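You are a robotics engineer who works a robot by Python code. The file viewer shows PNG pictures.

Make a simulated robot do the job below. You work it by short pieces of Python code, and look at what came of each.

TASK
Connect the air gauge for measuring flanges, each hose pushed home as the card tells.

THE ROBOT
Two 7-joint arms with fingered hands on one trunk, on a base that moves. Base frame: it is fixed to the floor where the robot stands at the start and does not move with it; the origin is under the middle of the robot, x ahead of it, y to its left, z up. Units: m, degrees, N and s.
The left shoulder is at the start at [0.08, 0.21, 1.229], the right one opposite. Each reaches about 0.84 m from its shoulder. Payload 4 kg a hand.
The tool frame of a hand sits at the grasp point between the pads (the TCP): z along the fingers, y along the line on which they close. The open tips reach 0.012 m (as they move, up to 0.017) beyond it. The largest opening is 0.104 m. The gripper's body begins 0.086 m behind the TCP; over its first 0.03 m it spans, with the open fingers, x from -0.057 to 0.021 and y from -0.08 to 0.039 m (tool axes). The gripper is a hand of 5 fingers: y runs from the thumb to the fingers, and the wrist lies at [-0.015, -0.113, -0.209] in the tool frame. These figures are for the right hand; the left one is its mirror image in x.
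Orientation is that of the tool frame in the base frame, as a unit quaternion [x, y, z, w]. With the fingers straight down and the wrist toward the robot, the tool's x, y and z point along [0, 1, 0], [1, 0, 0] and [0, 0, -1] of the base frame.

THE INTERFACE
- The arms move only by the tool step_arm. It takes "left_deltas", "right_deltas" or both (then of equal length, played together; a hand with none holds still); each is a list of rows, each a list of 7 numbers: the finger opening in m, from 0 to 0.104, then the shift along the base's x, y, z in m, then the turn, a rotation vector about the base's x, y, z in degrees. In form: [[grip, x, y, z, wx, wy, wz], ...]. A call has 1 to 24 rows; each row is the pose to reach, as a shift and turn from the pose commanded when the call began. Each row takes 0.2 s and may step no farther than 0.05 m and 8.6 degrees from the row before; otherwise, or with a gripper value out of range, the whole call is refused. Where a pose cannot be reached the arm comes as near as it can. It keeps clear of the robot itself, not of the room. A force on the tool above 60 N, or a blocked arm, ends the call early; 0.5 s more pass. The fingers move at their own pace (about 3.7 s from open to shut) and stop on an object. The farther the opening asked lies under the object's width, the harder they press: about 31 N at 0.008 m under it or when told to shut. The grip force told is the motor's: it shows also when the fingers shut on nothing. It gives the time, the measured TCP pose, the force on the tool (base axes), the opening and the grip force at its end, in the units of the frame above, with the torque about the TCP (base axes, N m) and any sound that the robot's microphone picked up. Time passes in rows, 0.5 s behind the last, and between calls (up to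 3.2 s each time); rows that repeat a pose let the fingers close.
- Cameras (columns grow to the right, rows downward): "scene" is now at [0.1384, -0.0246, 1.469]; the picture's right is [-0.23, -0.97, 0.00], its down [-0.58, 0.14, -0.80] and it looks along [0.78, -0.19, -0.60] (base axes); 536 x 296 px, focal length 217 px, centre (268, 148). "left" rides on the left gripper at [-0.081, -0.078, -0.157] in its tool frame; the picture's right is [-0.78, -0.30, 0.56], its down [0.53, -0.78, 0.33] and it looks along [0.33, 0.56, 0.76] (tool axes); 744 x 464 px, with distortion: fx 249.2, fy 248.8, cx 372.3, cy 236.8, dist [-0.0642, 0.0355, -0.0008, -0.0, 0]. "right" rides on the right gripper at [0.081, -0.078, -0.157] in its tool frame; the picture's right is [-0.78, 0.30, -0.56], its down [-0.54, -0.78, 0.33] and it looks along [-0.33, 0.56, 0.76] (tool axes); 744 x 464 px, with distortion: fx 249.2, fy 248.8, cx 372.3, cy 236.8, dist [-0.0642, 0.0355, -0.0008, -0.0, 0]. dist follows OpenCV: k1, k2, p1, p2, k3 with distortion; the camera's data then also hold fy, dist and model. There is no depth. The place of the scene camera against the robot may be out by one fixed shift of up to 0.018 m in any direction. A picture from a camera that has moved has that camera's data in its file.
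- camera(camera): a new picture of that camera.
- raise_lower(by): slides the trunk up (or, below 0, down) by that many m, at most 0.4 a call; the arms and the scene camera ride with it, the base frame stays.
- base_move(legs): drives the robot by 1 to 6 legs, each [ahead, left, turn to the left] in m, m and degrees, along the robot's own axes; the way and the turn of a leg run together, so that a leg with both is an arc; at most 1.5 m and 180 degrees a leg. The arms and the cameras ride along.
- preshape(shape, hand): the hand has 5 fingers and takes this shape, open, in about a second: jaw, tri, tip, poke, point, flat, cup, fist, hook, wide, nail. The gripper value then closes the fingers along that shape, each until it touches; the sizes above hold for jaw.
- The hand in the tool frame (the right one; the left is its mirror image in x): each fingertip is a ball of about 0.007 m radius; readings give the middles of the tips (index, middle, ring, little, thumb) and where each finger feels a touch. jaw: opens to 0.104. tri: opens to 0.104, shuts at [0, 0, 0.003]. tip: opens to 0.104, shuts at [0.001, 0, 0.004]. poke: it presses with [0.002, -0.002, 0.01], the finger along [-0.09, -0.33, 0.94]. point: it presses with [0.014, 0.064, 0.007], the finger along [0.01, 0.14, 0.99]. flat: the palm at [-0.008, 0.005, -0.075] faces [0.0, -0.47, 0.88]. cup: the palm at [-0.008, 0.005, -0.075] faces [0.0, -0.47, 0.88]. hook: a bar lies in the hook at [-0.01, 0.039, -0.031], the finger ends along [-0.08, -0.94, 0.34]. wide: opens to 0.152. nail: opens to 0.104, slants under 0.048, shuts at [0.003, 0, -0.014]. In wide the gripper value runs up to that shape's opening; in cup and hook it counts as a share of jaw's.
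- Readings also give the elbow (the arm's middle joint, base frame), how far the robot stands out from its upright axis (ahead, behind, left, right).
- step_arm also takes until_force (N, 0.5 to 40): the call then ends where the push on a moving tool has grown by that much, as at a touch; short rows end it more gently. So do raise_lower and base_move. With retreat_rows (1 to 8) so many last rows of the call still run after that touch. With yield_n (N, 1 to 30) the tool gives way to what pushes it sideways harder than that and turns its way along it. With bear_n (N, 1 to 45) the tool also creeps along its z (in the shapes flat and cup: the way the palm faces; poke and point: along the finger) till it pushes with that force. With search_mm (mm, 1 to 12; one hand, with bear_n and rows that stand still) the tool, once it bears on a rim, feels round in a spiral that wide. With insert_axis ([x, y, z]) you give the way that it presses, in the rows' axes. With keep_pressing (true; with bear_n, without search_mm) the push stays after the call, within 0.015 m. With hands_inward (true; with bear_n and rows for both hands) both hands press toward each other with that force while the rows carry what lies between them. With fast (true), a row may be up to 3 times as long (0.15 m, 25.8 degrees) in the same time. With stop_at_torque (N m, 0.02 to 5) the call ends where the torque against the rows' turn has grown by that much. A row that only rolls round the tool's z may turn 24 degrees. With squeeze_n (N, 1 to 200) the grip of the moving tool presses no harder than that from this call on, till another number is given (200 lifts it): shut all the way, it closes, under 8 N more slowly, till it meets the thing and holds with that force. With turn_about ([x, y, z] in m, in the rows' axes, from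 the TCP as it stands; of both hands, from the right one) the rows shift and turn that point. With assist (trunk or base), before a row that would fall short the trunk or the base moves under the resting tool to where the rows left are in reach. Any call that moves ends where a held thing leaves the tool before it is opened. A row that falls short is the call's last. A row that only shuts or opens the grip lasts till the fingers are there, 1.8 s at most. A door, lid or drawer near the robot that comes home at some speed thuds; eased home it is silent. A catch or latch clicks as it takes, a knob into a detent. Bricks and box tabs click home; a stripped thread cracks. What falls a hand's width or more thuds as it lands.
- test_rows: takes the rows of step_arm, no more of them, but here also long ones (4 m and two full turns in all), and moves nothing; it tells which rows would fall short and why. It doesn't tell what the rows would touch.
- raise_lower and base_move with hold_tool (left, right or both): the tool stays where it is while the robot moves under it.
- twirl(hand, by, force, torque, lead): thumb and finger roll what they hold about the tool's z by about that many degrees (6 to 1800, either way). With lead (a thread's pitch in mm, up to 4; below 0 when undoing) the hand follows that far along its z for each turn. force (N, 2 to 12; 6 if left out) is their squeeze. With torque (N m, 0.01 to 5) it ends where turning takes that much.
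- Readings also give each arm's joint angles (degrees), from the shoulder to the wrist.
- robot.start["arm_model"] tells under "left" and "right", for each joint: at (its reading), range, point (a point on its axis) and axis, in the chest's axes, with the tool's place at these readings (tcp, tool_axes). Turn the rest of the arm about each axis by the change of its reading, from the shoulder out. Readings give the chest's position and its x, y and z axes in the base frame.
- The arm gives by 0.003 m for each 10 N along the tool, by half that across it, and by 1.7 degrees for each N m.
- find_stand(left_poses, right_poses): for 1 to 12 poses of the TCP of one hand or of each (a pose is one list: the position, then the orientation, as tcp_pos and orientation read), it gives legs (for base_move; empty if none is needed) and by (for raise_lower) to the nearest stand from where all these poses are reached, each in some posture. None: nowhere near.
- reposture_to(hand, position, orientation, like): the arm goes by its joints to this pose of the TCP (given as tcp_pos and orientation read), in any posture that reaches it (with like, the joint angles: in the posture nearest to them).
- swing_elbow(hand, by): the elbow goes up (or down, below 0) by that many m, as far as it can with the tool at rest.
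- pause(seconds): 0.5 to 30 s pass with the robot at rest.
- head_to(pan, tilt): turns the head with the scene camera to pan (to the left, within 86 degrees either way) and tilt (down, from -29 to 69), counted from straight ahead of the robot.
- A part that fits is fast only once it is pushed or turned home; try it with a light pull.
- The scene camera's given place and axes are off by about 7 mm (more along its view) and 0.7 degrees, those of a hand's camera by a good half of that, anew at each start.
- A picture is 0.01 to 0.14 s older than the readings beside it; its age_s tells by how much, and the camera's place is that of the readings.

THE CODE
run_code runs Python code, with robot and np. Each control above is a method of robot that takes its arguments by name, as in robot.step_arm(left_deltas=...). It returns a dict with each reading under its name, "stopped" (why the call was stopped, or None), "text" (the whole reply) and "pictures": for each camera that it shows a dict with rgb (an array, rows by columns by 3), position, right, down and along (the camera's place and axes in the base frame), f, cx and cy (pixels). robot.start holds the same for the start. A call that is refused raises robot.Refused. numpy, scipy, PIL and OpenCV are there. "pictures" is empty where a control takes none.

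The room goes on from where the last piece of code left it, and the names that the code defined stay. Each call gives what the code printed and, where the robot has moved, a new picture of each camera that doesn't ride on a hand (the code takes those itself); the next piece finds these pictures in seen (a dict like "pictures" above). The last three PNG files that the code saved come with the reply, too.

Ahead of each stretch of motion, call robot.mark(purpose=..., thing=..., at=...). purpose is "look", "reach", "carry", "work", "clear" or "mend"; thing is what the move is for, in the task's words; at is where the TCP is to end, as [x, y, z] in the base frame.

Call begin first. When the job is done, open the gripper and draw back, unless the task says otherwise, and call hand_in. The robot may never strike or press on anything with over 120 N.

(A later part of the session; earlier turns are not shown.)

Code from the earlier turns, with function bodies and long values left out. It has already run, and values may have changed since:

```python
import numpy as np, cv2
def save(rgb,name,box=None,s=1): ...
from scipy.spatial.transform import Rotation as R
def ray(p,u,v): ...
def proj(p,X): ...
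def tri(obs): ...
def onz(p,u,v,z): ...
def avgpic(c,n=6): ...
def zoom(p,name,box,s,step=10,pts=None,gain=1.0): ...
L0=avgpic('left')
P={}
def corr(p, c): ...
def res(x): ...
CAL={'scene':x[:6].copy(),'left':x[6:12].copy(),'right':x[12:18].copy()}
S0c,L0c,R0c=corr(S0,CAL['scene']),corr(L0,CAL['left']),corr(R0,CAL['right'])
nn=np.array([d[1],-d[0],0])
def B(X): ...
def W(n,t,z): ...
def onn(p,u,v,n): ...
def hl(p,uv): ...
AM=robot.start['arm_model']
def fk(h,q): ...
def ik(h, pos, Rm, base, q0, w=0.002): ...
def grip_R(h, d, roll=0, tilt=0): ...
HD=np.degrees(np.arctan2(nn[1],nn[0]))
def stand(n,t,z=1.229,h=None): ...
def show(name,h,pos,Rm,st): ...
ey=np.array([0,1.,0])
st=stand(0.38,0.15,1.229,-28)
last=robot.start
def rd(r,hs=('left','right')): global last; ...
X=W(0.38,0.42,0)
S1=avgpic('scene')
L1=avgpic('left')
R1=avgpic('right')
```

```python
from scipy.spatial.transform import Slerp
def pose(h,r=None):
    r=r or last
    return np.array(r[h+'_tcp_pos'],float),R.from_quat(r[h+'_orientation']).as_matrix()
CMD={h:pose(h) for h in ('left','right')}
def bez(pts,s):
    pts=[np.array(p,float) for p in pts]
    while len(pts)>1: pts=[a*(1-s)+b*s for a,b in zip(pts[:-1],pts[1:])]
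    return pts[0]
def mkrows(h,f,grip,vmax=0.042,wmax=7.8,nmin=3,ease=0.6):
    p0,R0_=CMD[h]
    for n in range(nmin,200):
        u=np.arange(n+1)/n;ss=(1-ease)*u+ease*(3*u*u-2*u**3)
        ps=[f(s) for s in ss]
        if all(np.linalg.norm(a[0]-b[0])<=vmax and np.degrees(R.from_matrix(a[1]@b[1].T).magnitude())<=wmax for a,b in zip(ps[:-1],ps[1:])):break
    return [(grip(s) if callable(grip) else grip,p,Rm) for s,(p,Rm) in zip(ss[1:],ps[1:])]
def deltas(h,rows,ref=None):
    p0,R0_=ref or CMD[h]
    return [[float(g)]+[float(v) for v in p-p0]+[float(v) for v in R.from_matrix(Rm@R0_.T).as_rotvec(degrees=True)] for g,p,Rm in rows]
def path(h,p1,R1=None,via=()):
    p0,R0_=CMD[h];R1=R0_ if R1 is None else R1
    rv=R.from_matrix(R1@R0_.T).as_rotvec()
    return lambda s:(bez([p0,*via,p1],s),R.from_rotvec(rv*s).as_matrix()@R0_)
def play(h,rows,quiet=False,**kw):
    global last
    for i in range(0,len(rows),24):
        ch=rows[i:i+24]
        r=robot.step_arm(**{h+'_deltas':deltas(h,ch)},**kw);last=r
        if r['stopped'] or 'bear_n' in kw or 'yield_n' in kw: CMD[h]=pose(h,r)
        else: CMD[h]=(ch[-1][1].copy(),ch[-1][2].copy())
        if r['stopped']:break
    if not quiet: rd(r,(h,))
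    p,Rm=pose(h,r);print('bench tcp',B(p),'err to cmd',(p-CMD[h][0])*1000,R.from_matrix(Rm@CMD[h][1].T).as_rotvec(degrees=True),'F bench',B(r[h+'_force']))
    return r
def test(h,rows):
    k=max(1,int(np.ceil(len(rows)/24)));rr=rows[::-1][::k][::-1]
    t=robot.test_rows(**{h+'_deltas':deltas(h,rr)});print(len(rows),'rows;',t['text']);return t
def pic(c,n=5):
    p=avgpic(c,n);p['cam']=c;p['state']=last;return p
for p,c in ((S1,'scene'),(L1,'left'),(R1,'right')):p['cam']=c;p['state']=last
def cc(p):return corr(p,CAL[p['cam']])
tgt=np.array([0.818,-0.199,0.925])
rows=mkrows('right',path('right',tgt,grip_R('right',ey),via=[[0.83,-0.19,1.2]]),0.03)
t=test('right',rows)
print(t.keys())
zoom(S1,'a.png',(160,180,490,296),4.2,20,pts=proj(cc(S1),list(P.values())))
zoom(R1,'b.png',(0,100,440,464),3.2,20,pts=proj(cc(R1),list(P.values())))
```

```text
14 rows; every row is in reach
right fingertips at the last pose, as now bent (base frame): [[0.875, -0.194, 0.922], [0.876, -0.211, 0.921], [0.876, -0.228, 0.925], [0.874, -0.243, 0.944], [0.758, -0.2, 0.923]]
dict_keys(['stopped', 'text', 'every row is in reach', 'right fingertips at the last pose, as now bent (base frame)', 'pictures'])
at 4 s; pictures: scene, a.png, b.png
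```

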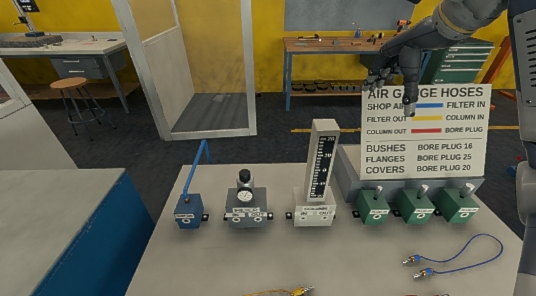

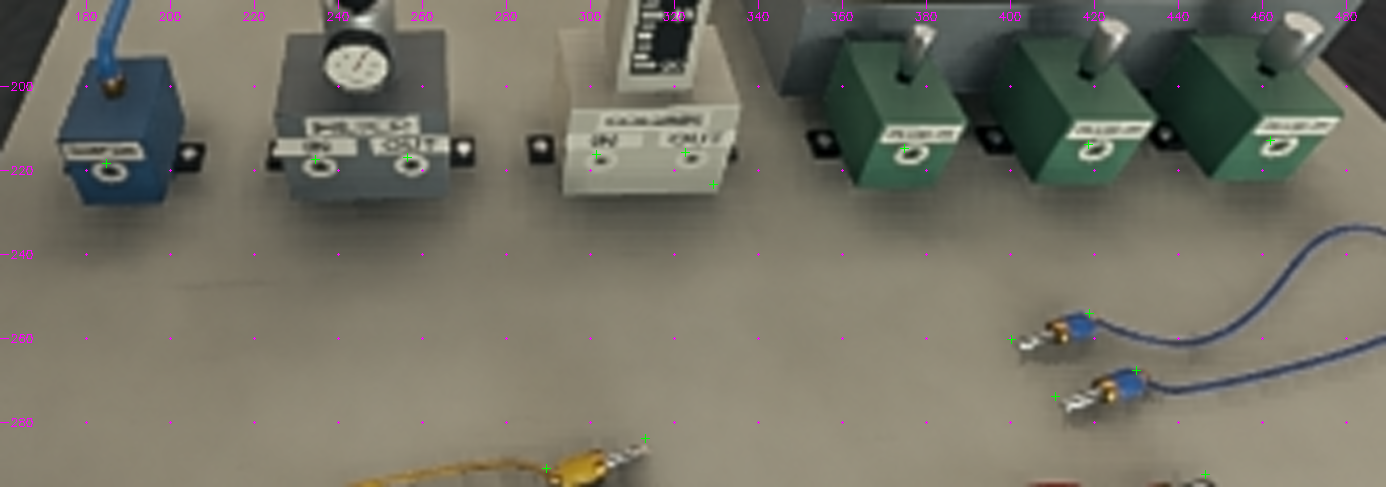

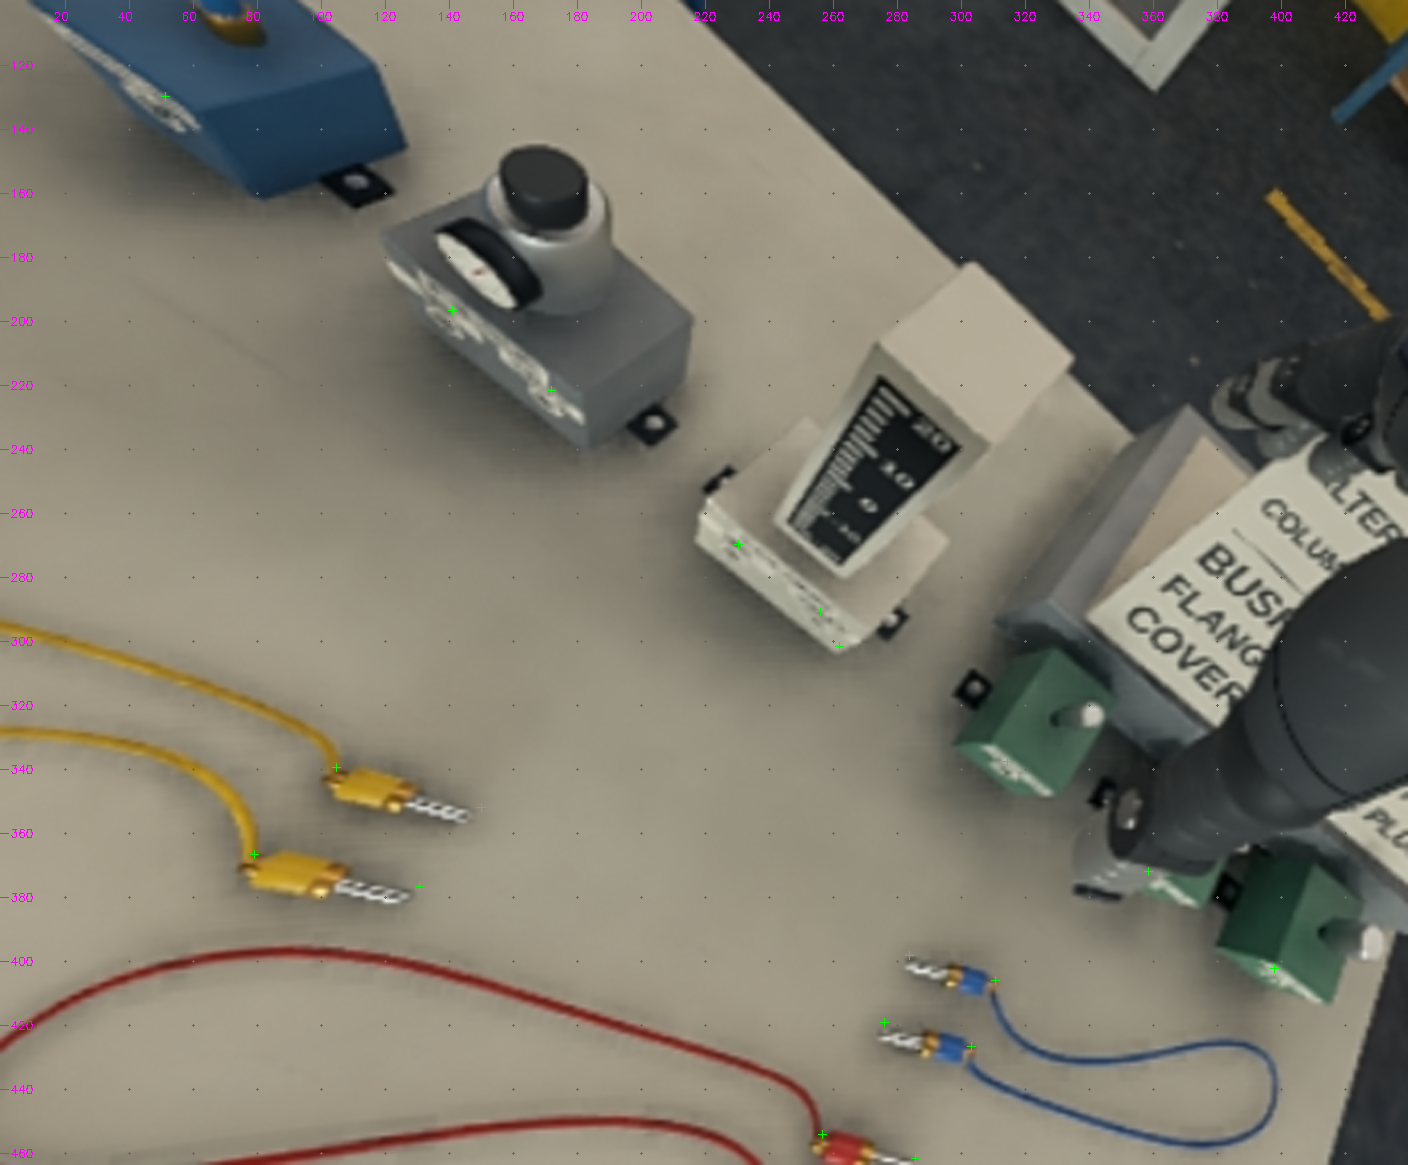

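```python
tgt=np.array([0.812,-0.199,0.915])
robot.mark(purpose='reach',thing='blue hose, first end',at=[0.812,-0.199,0.862])
r=rd(robot.preshape(shape='tri',hand='right'),('right',))
rows=mkrows('right',path('right',tgt,grip_R('right',ey),via=[[0.82,-0.195,1.2]]),0.026)
r=play('right',rows)
R2=pic('right');S2=pic('scene')
save(R2['rgb'],'a.png',None,1.8);save(S2['rgb'],'b.png',(300,120,536,296),5)
```

```text
stopped: None
time: 4.6
right_tcp_pos: [0.9338, -0.0256, 1.3097]
right_orientation: [0.711, 0.703, 0.0, 0.0]
right_force: [-0.2, -0.7, 0.7]
right_torque: [0.04, 0.0, -0.02]
right_opening: 0.102
right_gripper_force: 0.0
right_shape: tri
right_fingertips: [[0.0094, 0.0582, 0.0032], [-0.0094, 0.0584, 0.0037], [-0.025, -0.0074, -0.0525], [-0.036, -0.0095, -0.0549], [0.0004, -0.059, 0.0021]]
right_joint angles: [54.1, 99.7, -31.1, 79.8, 71.0, -115.4, 17.5]
right_elbow: [0.699, -0.1395, 1.2629]
trunk travel left (down, up): [-0.604, 0.236]
robot x, y, heading: [0.4587, 0.3208, -0.5]
stands out: [0.558, 0.27, 0.561, 0.528]
chest position: [0.4593, 0.3236, 1.2282]
chest axes: [[0.9999, -0.0121, -0.002], [0.0121, 0.9999, -0.0002], [0.002, 0.0002, 1.0]]
head pan, tilt: [-13.4, 36.6]
stopped: None
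time: 8.8
right_tcp_pos: [0.8111, -0.2014, 0.9165]
right_orientation: [0.708, 0.706, 0.0, -0.001]
right_force: [0.0, -0.2, -1.1]
right_torque: [0.01, -0.01, 0.0]
right_opening: 0.0272
right_gripper_force: 0.1
right_shape: tri
right_fingertips: [[0.0084, 0.0199, 0.0037], [-0.0094, 0.02, 0.0045], [-0.0254, -0.0071, -0.0546], [-0.0368, -0.0072, -0.0629], [-0.0004, -0.0215, 0.0026]]
right_joint angles: [92.1, 33.0, -40.0, 93.7, 49.1, -90.4, -39.3]
right_elbow: [0.5143, -0.0369, 0.9681]
right joints allow a turn about the tool's z of: [110.0, -150.0]
trunk travel left (down, up): [-0.604, 0.236]
robot x, y, heading: [0.4587, 0.3208, -0.5]
stands out: [0.469, 0.27, 0.561, 0.586]
chest position: [0.4573, 0.323, 1.2283]
chest axes: [[0.9999, -0.0121, -0.0015], [0.0121, 0.9999, -0.0001], [0.0015, 0.0001, 1.0]]
head pan, tilt: [-13.4, 36.6]
bench tcp [ 0.8355 -0.0198  0.9165] err to cmd [-0.9 -2.4  1.5] [ 0.081   0.081  -0.1621] F bench [ 0.0436 -0.1952 -1.1   ]
at 9 s; pictures: scene, a.png, b.png
```

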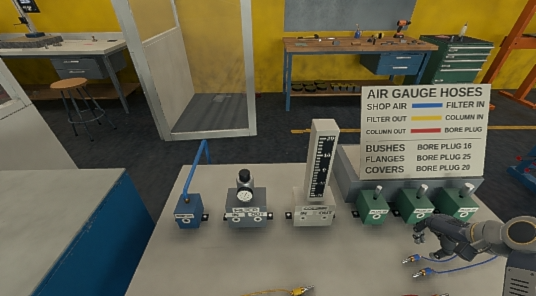

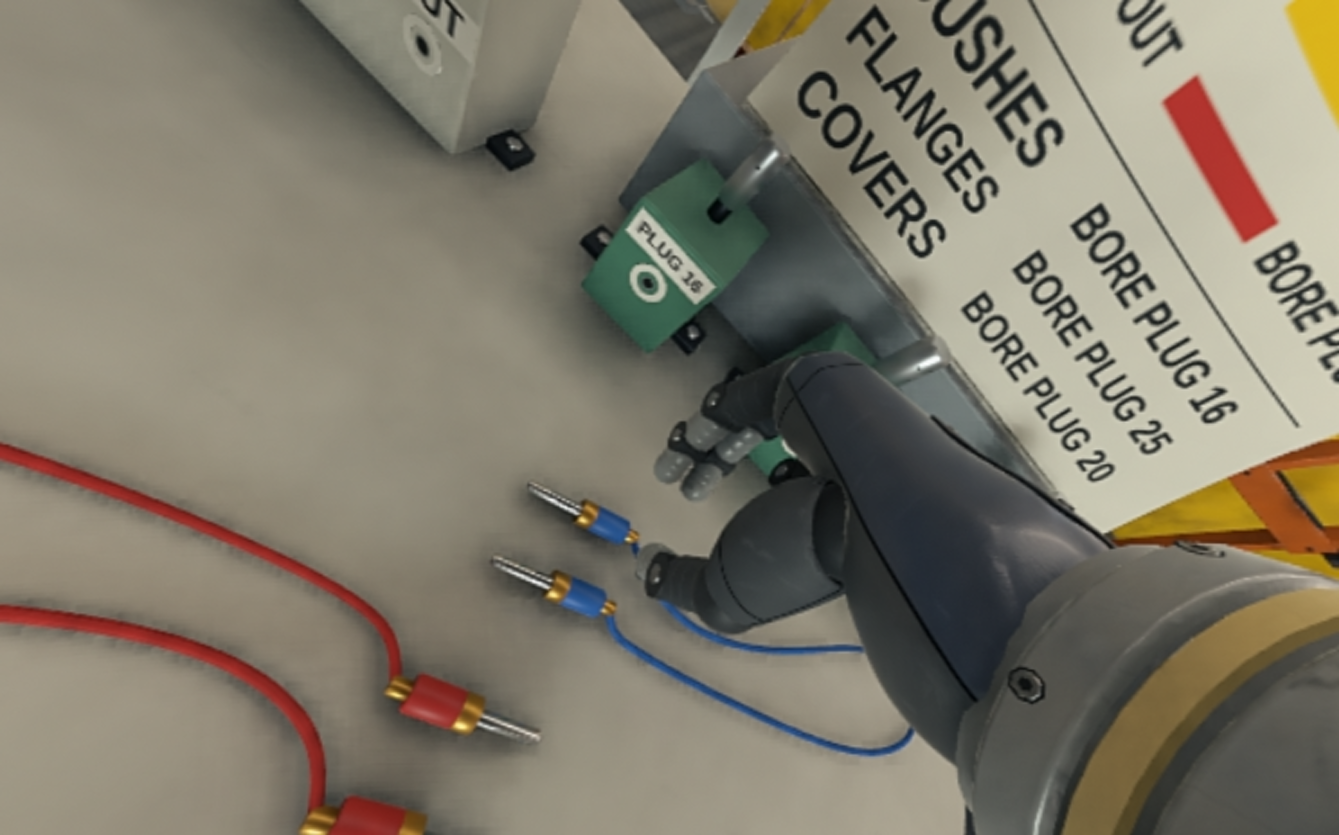

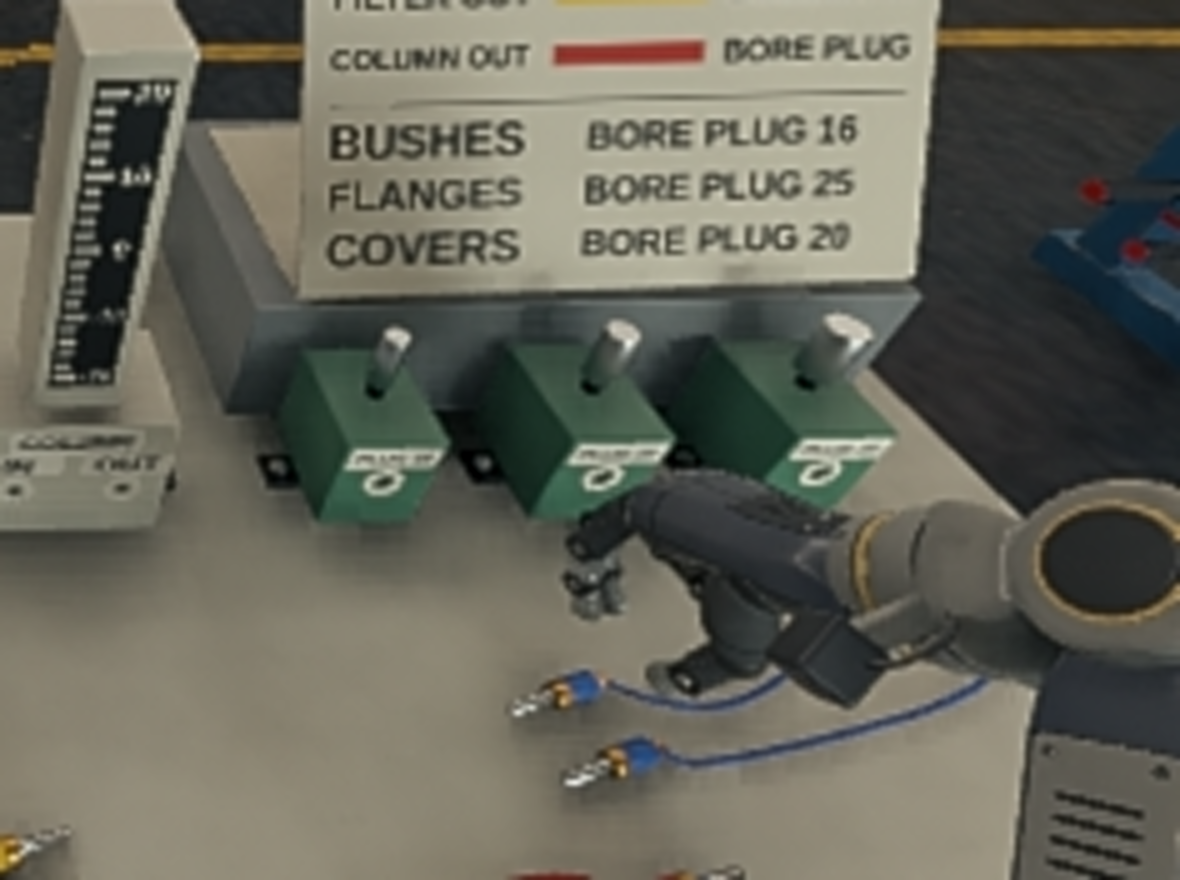

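```python
zoom(R2,'a.png',(260,240,410,360),9)
zoom(R2,'b.png',(200,360,320,430),11)
zoom(R2,'c.png',(210,0,420,205),5.5)
```

```text
at 9 s; pictures: a.png, b.png, c.png
```

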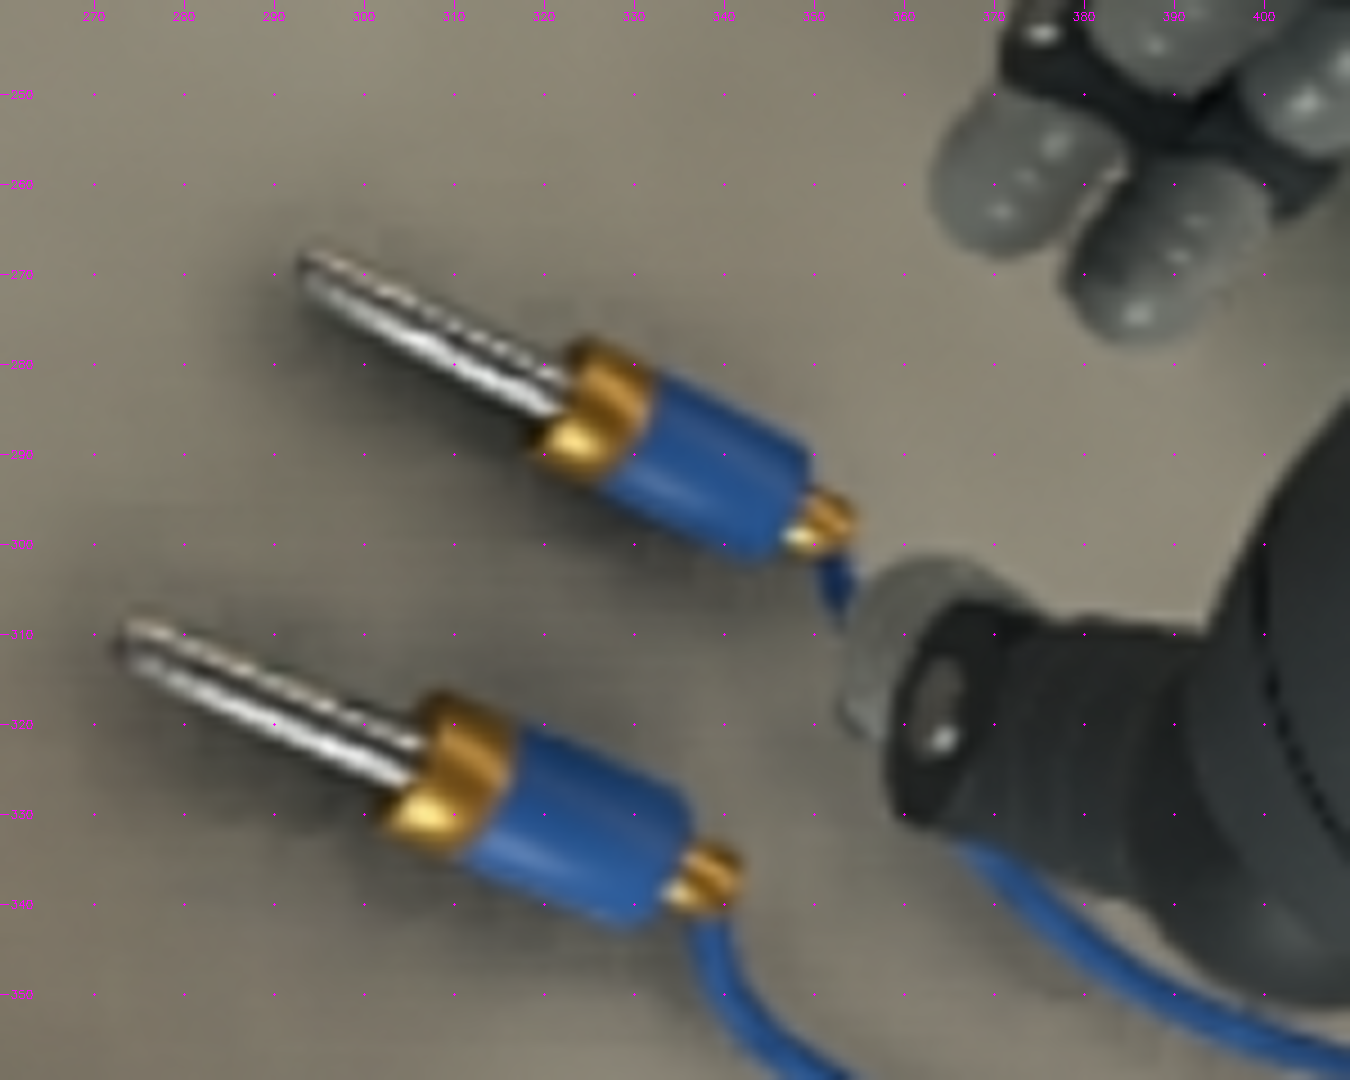

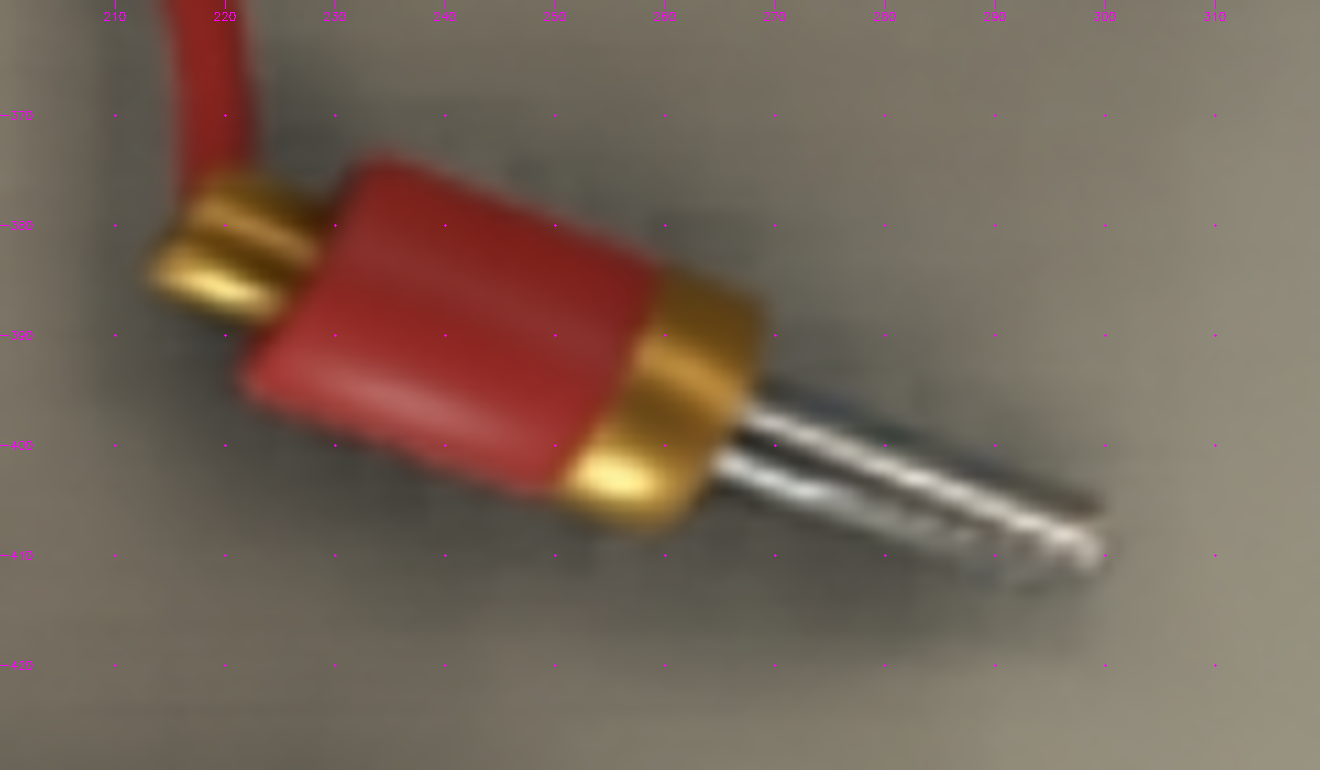

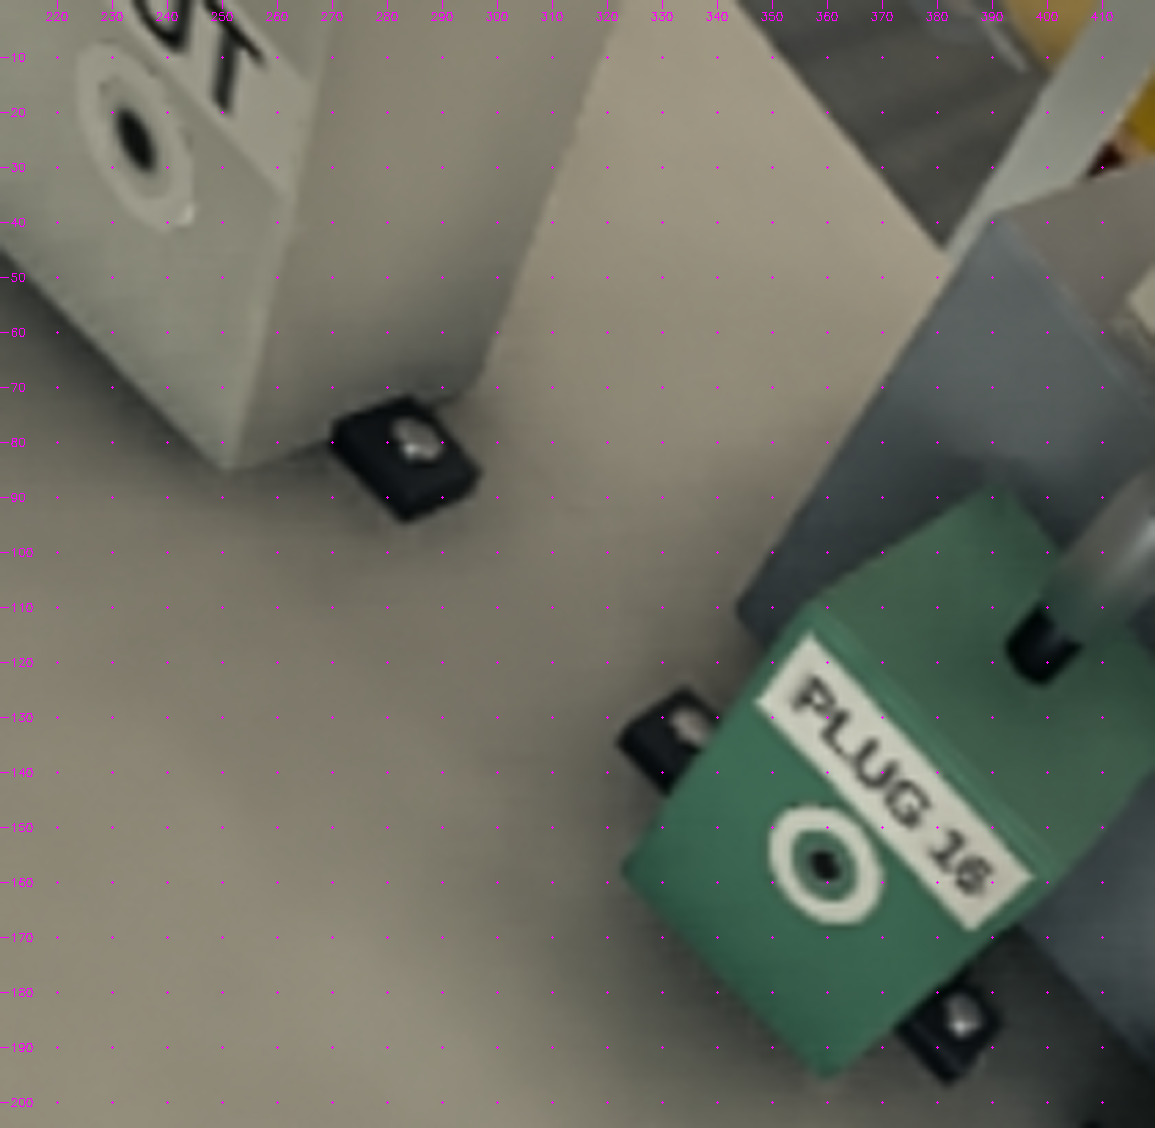

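```python
zoom(S1,'a.png',(170,195,345,296),8)
zoom(S1,'b.png',(345,195,485,290),10)
zoom(L1,'c.png',(500,60,744,200),5.7)
```

```text
at 9 s; pictures: a.png, b.png, c.png
```

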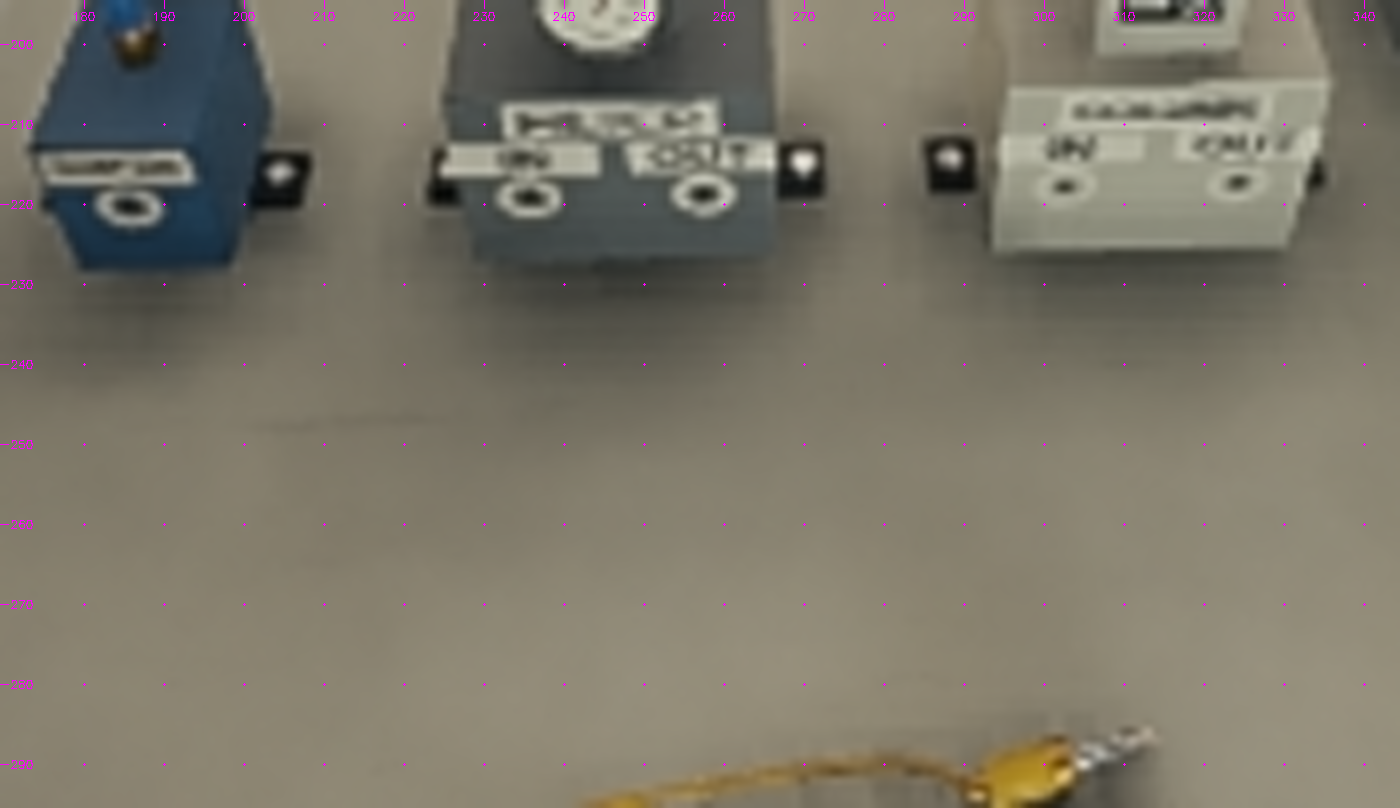

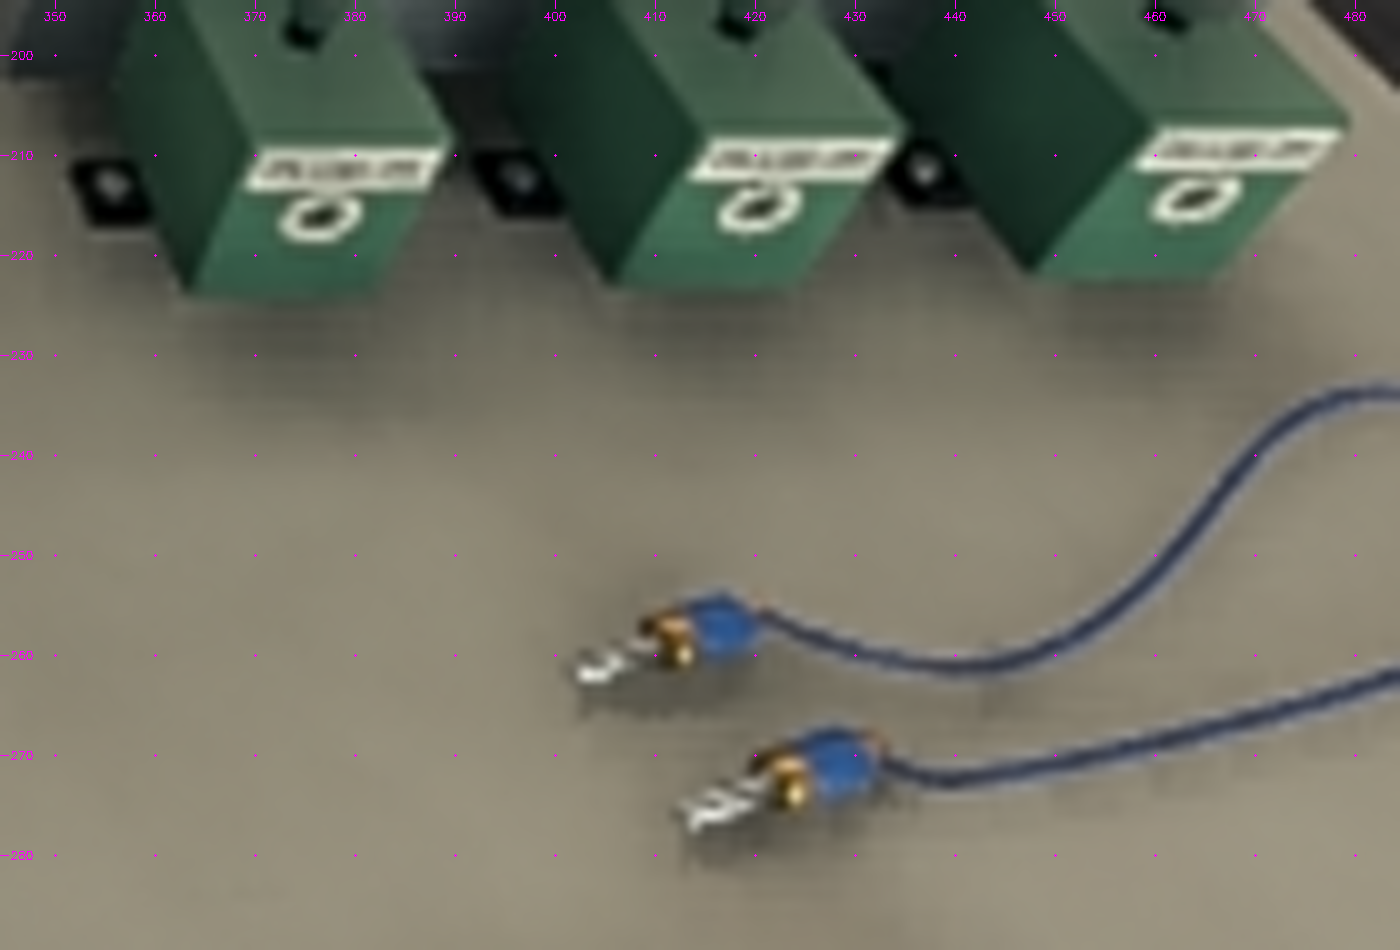

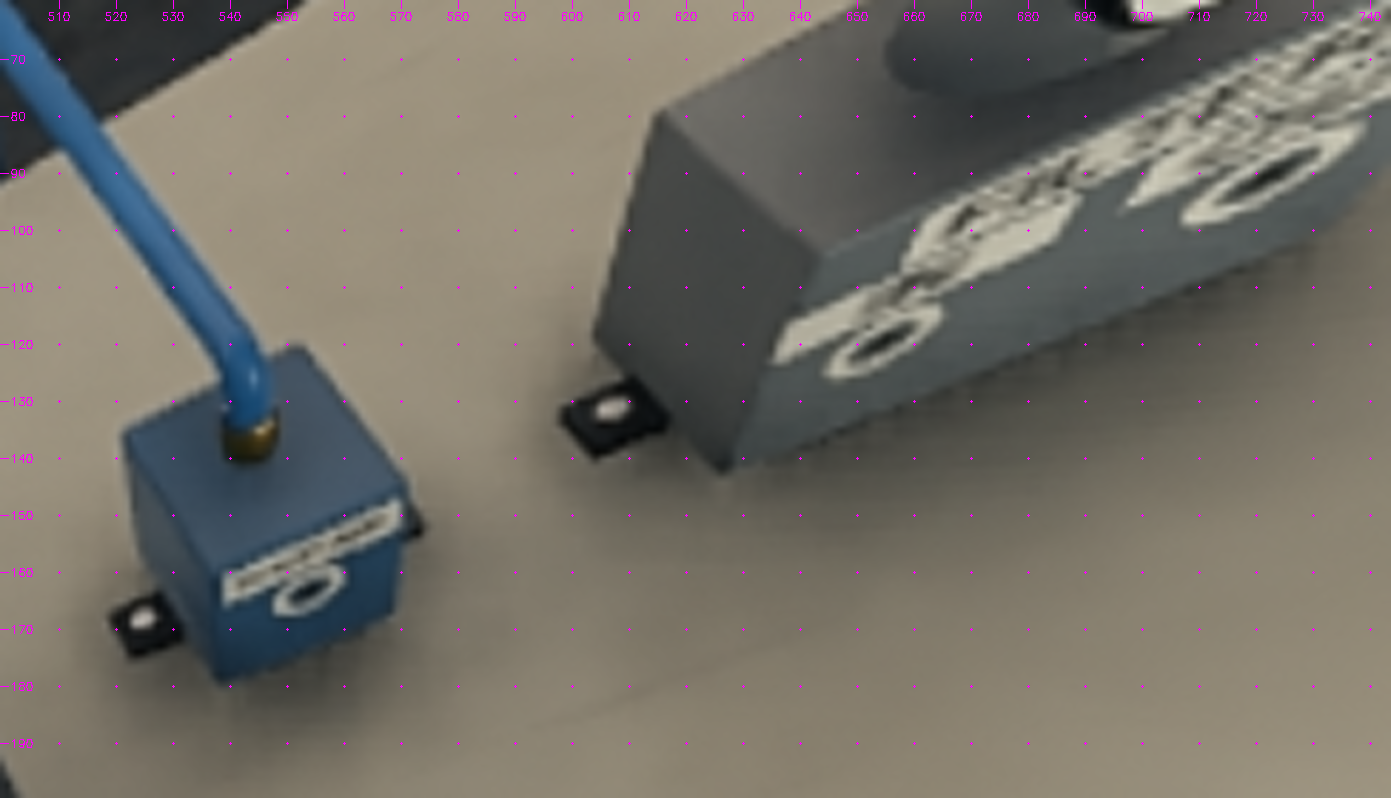

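```python
zoom(R1,'a.png',(60,325,170,395),12)
zoom(R1,'b.png',(240,285,420,464),6.5)
zoom(R1,'c.png',(90,140,300,310),6.5)
```

```text
at 9 s; pictures: a.png, b.png, c.png
```

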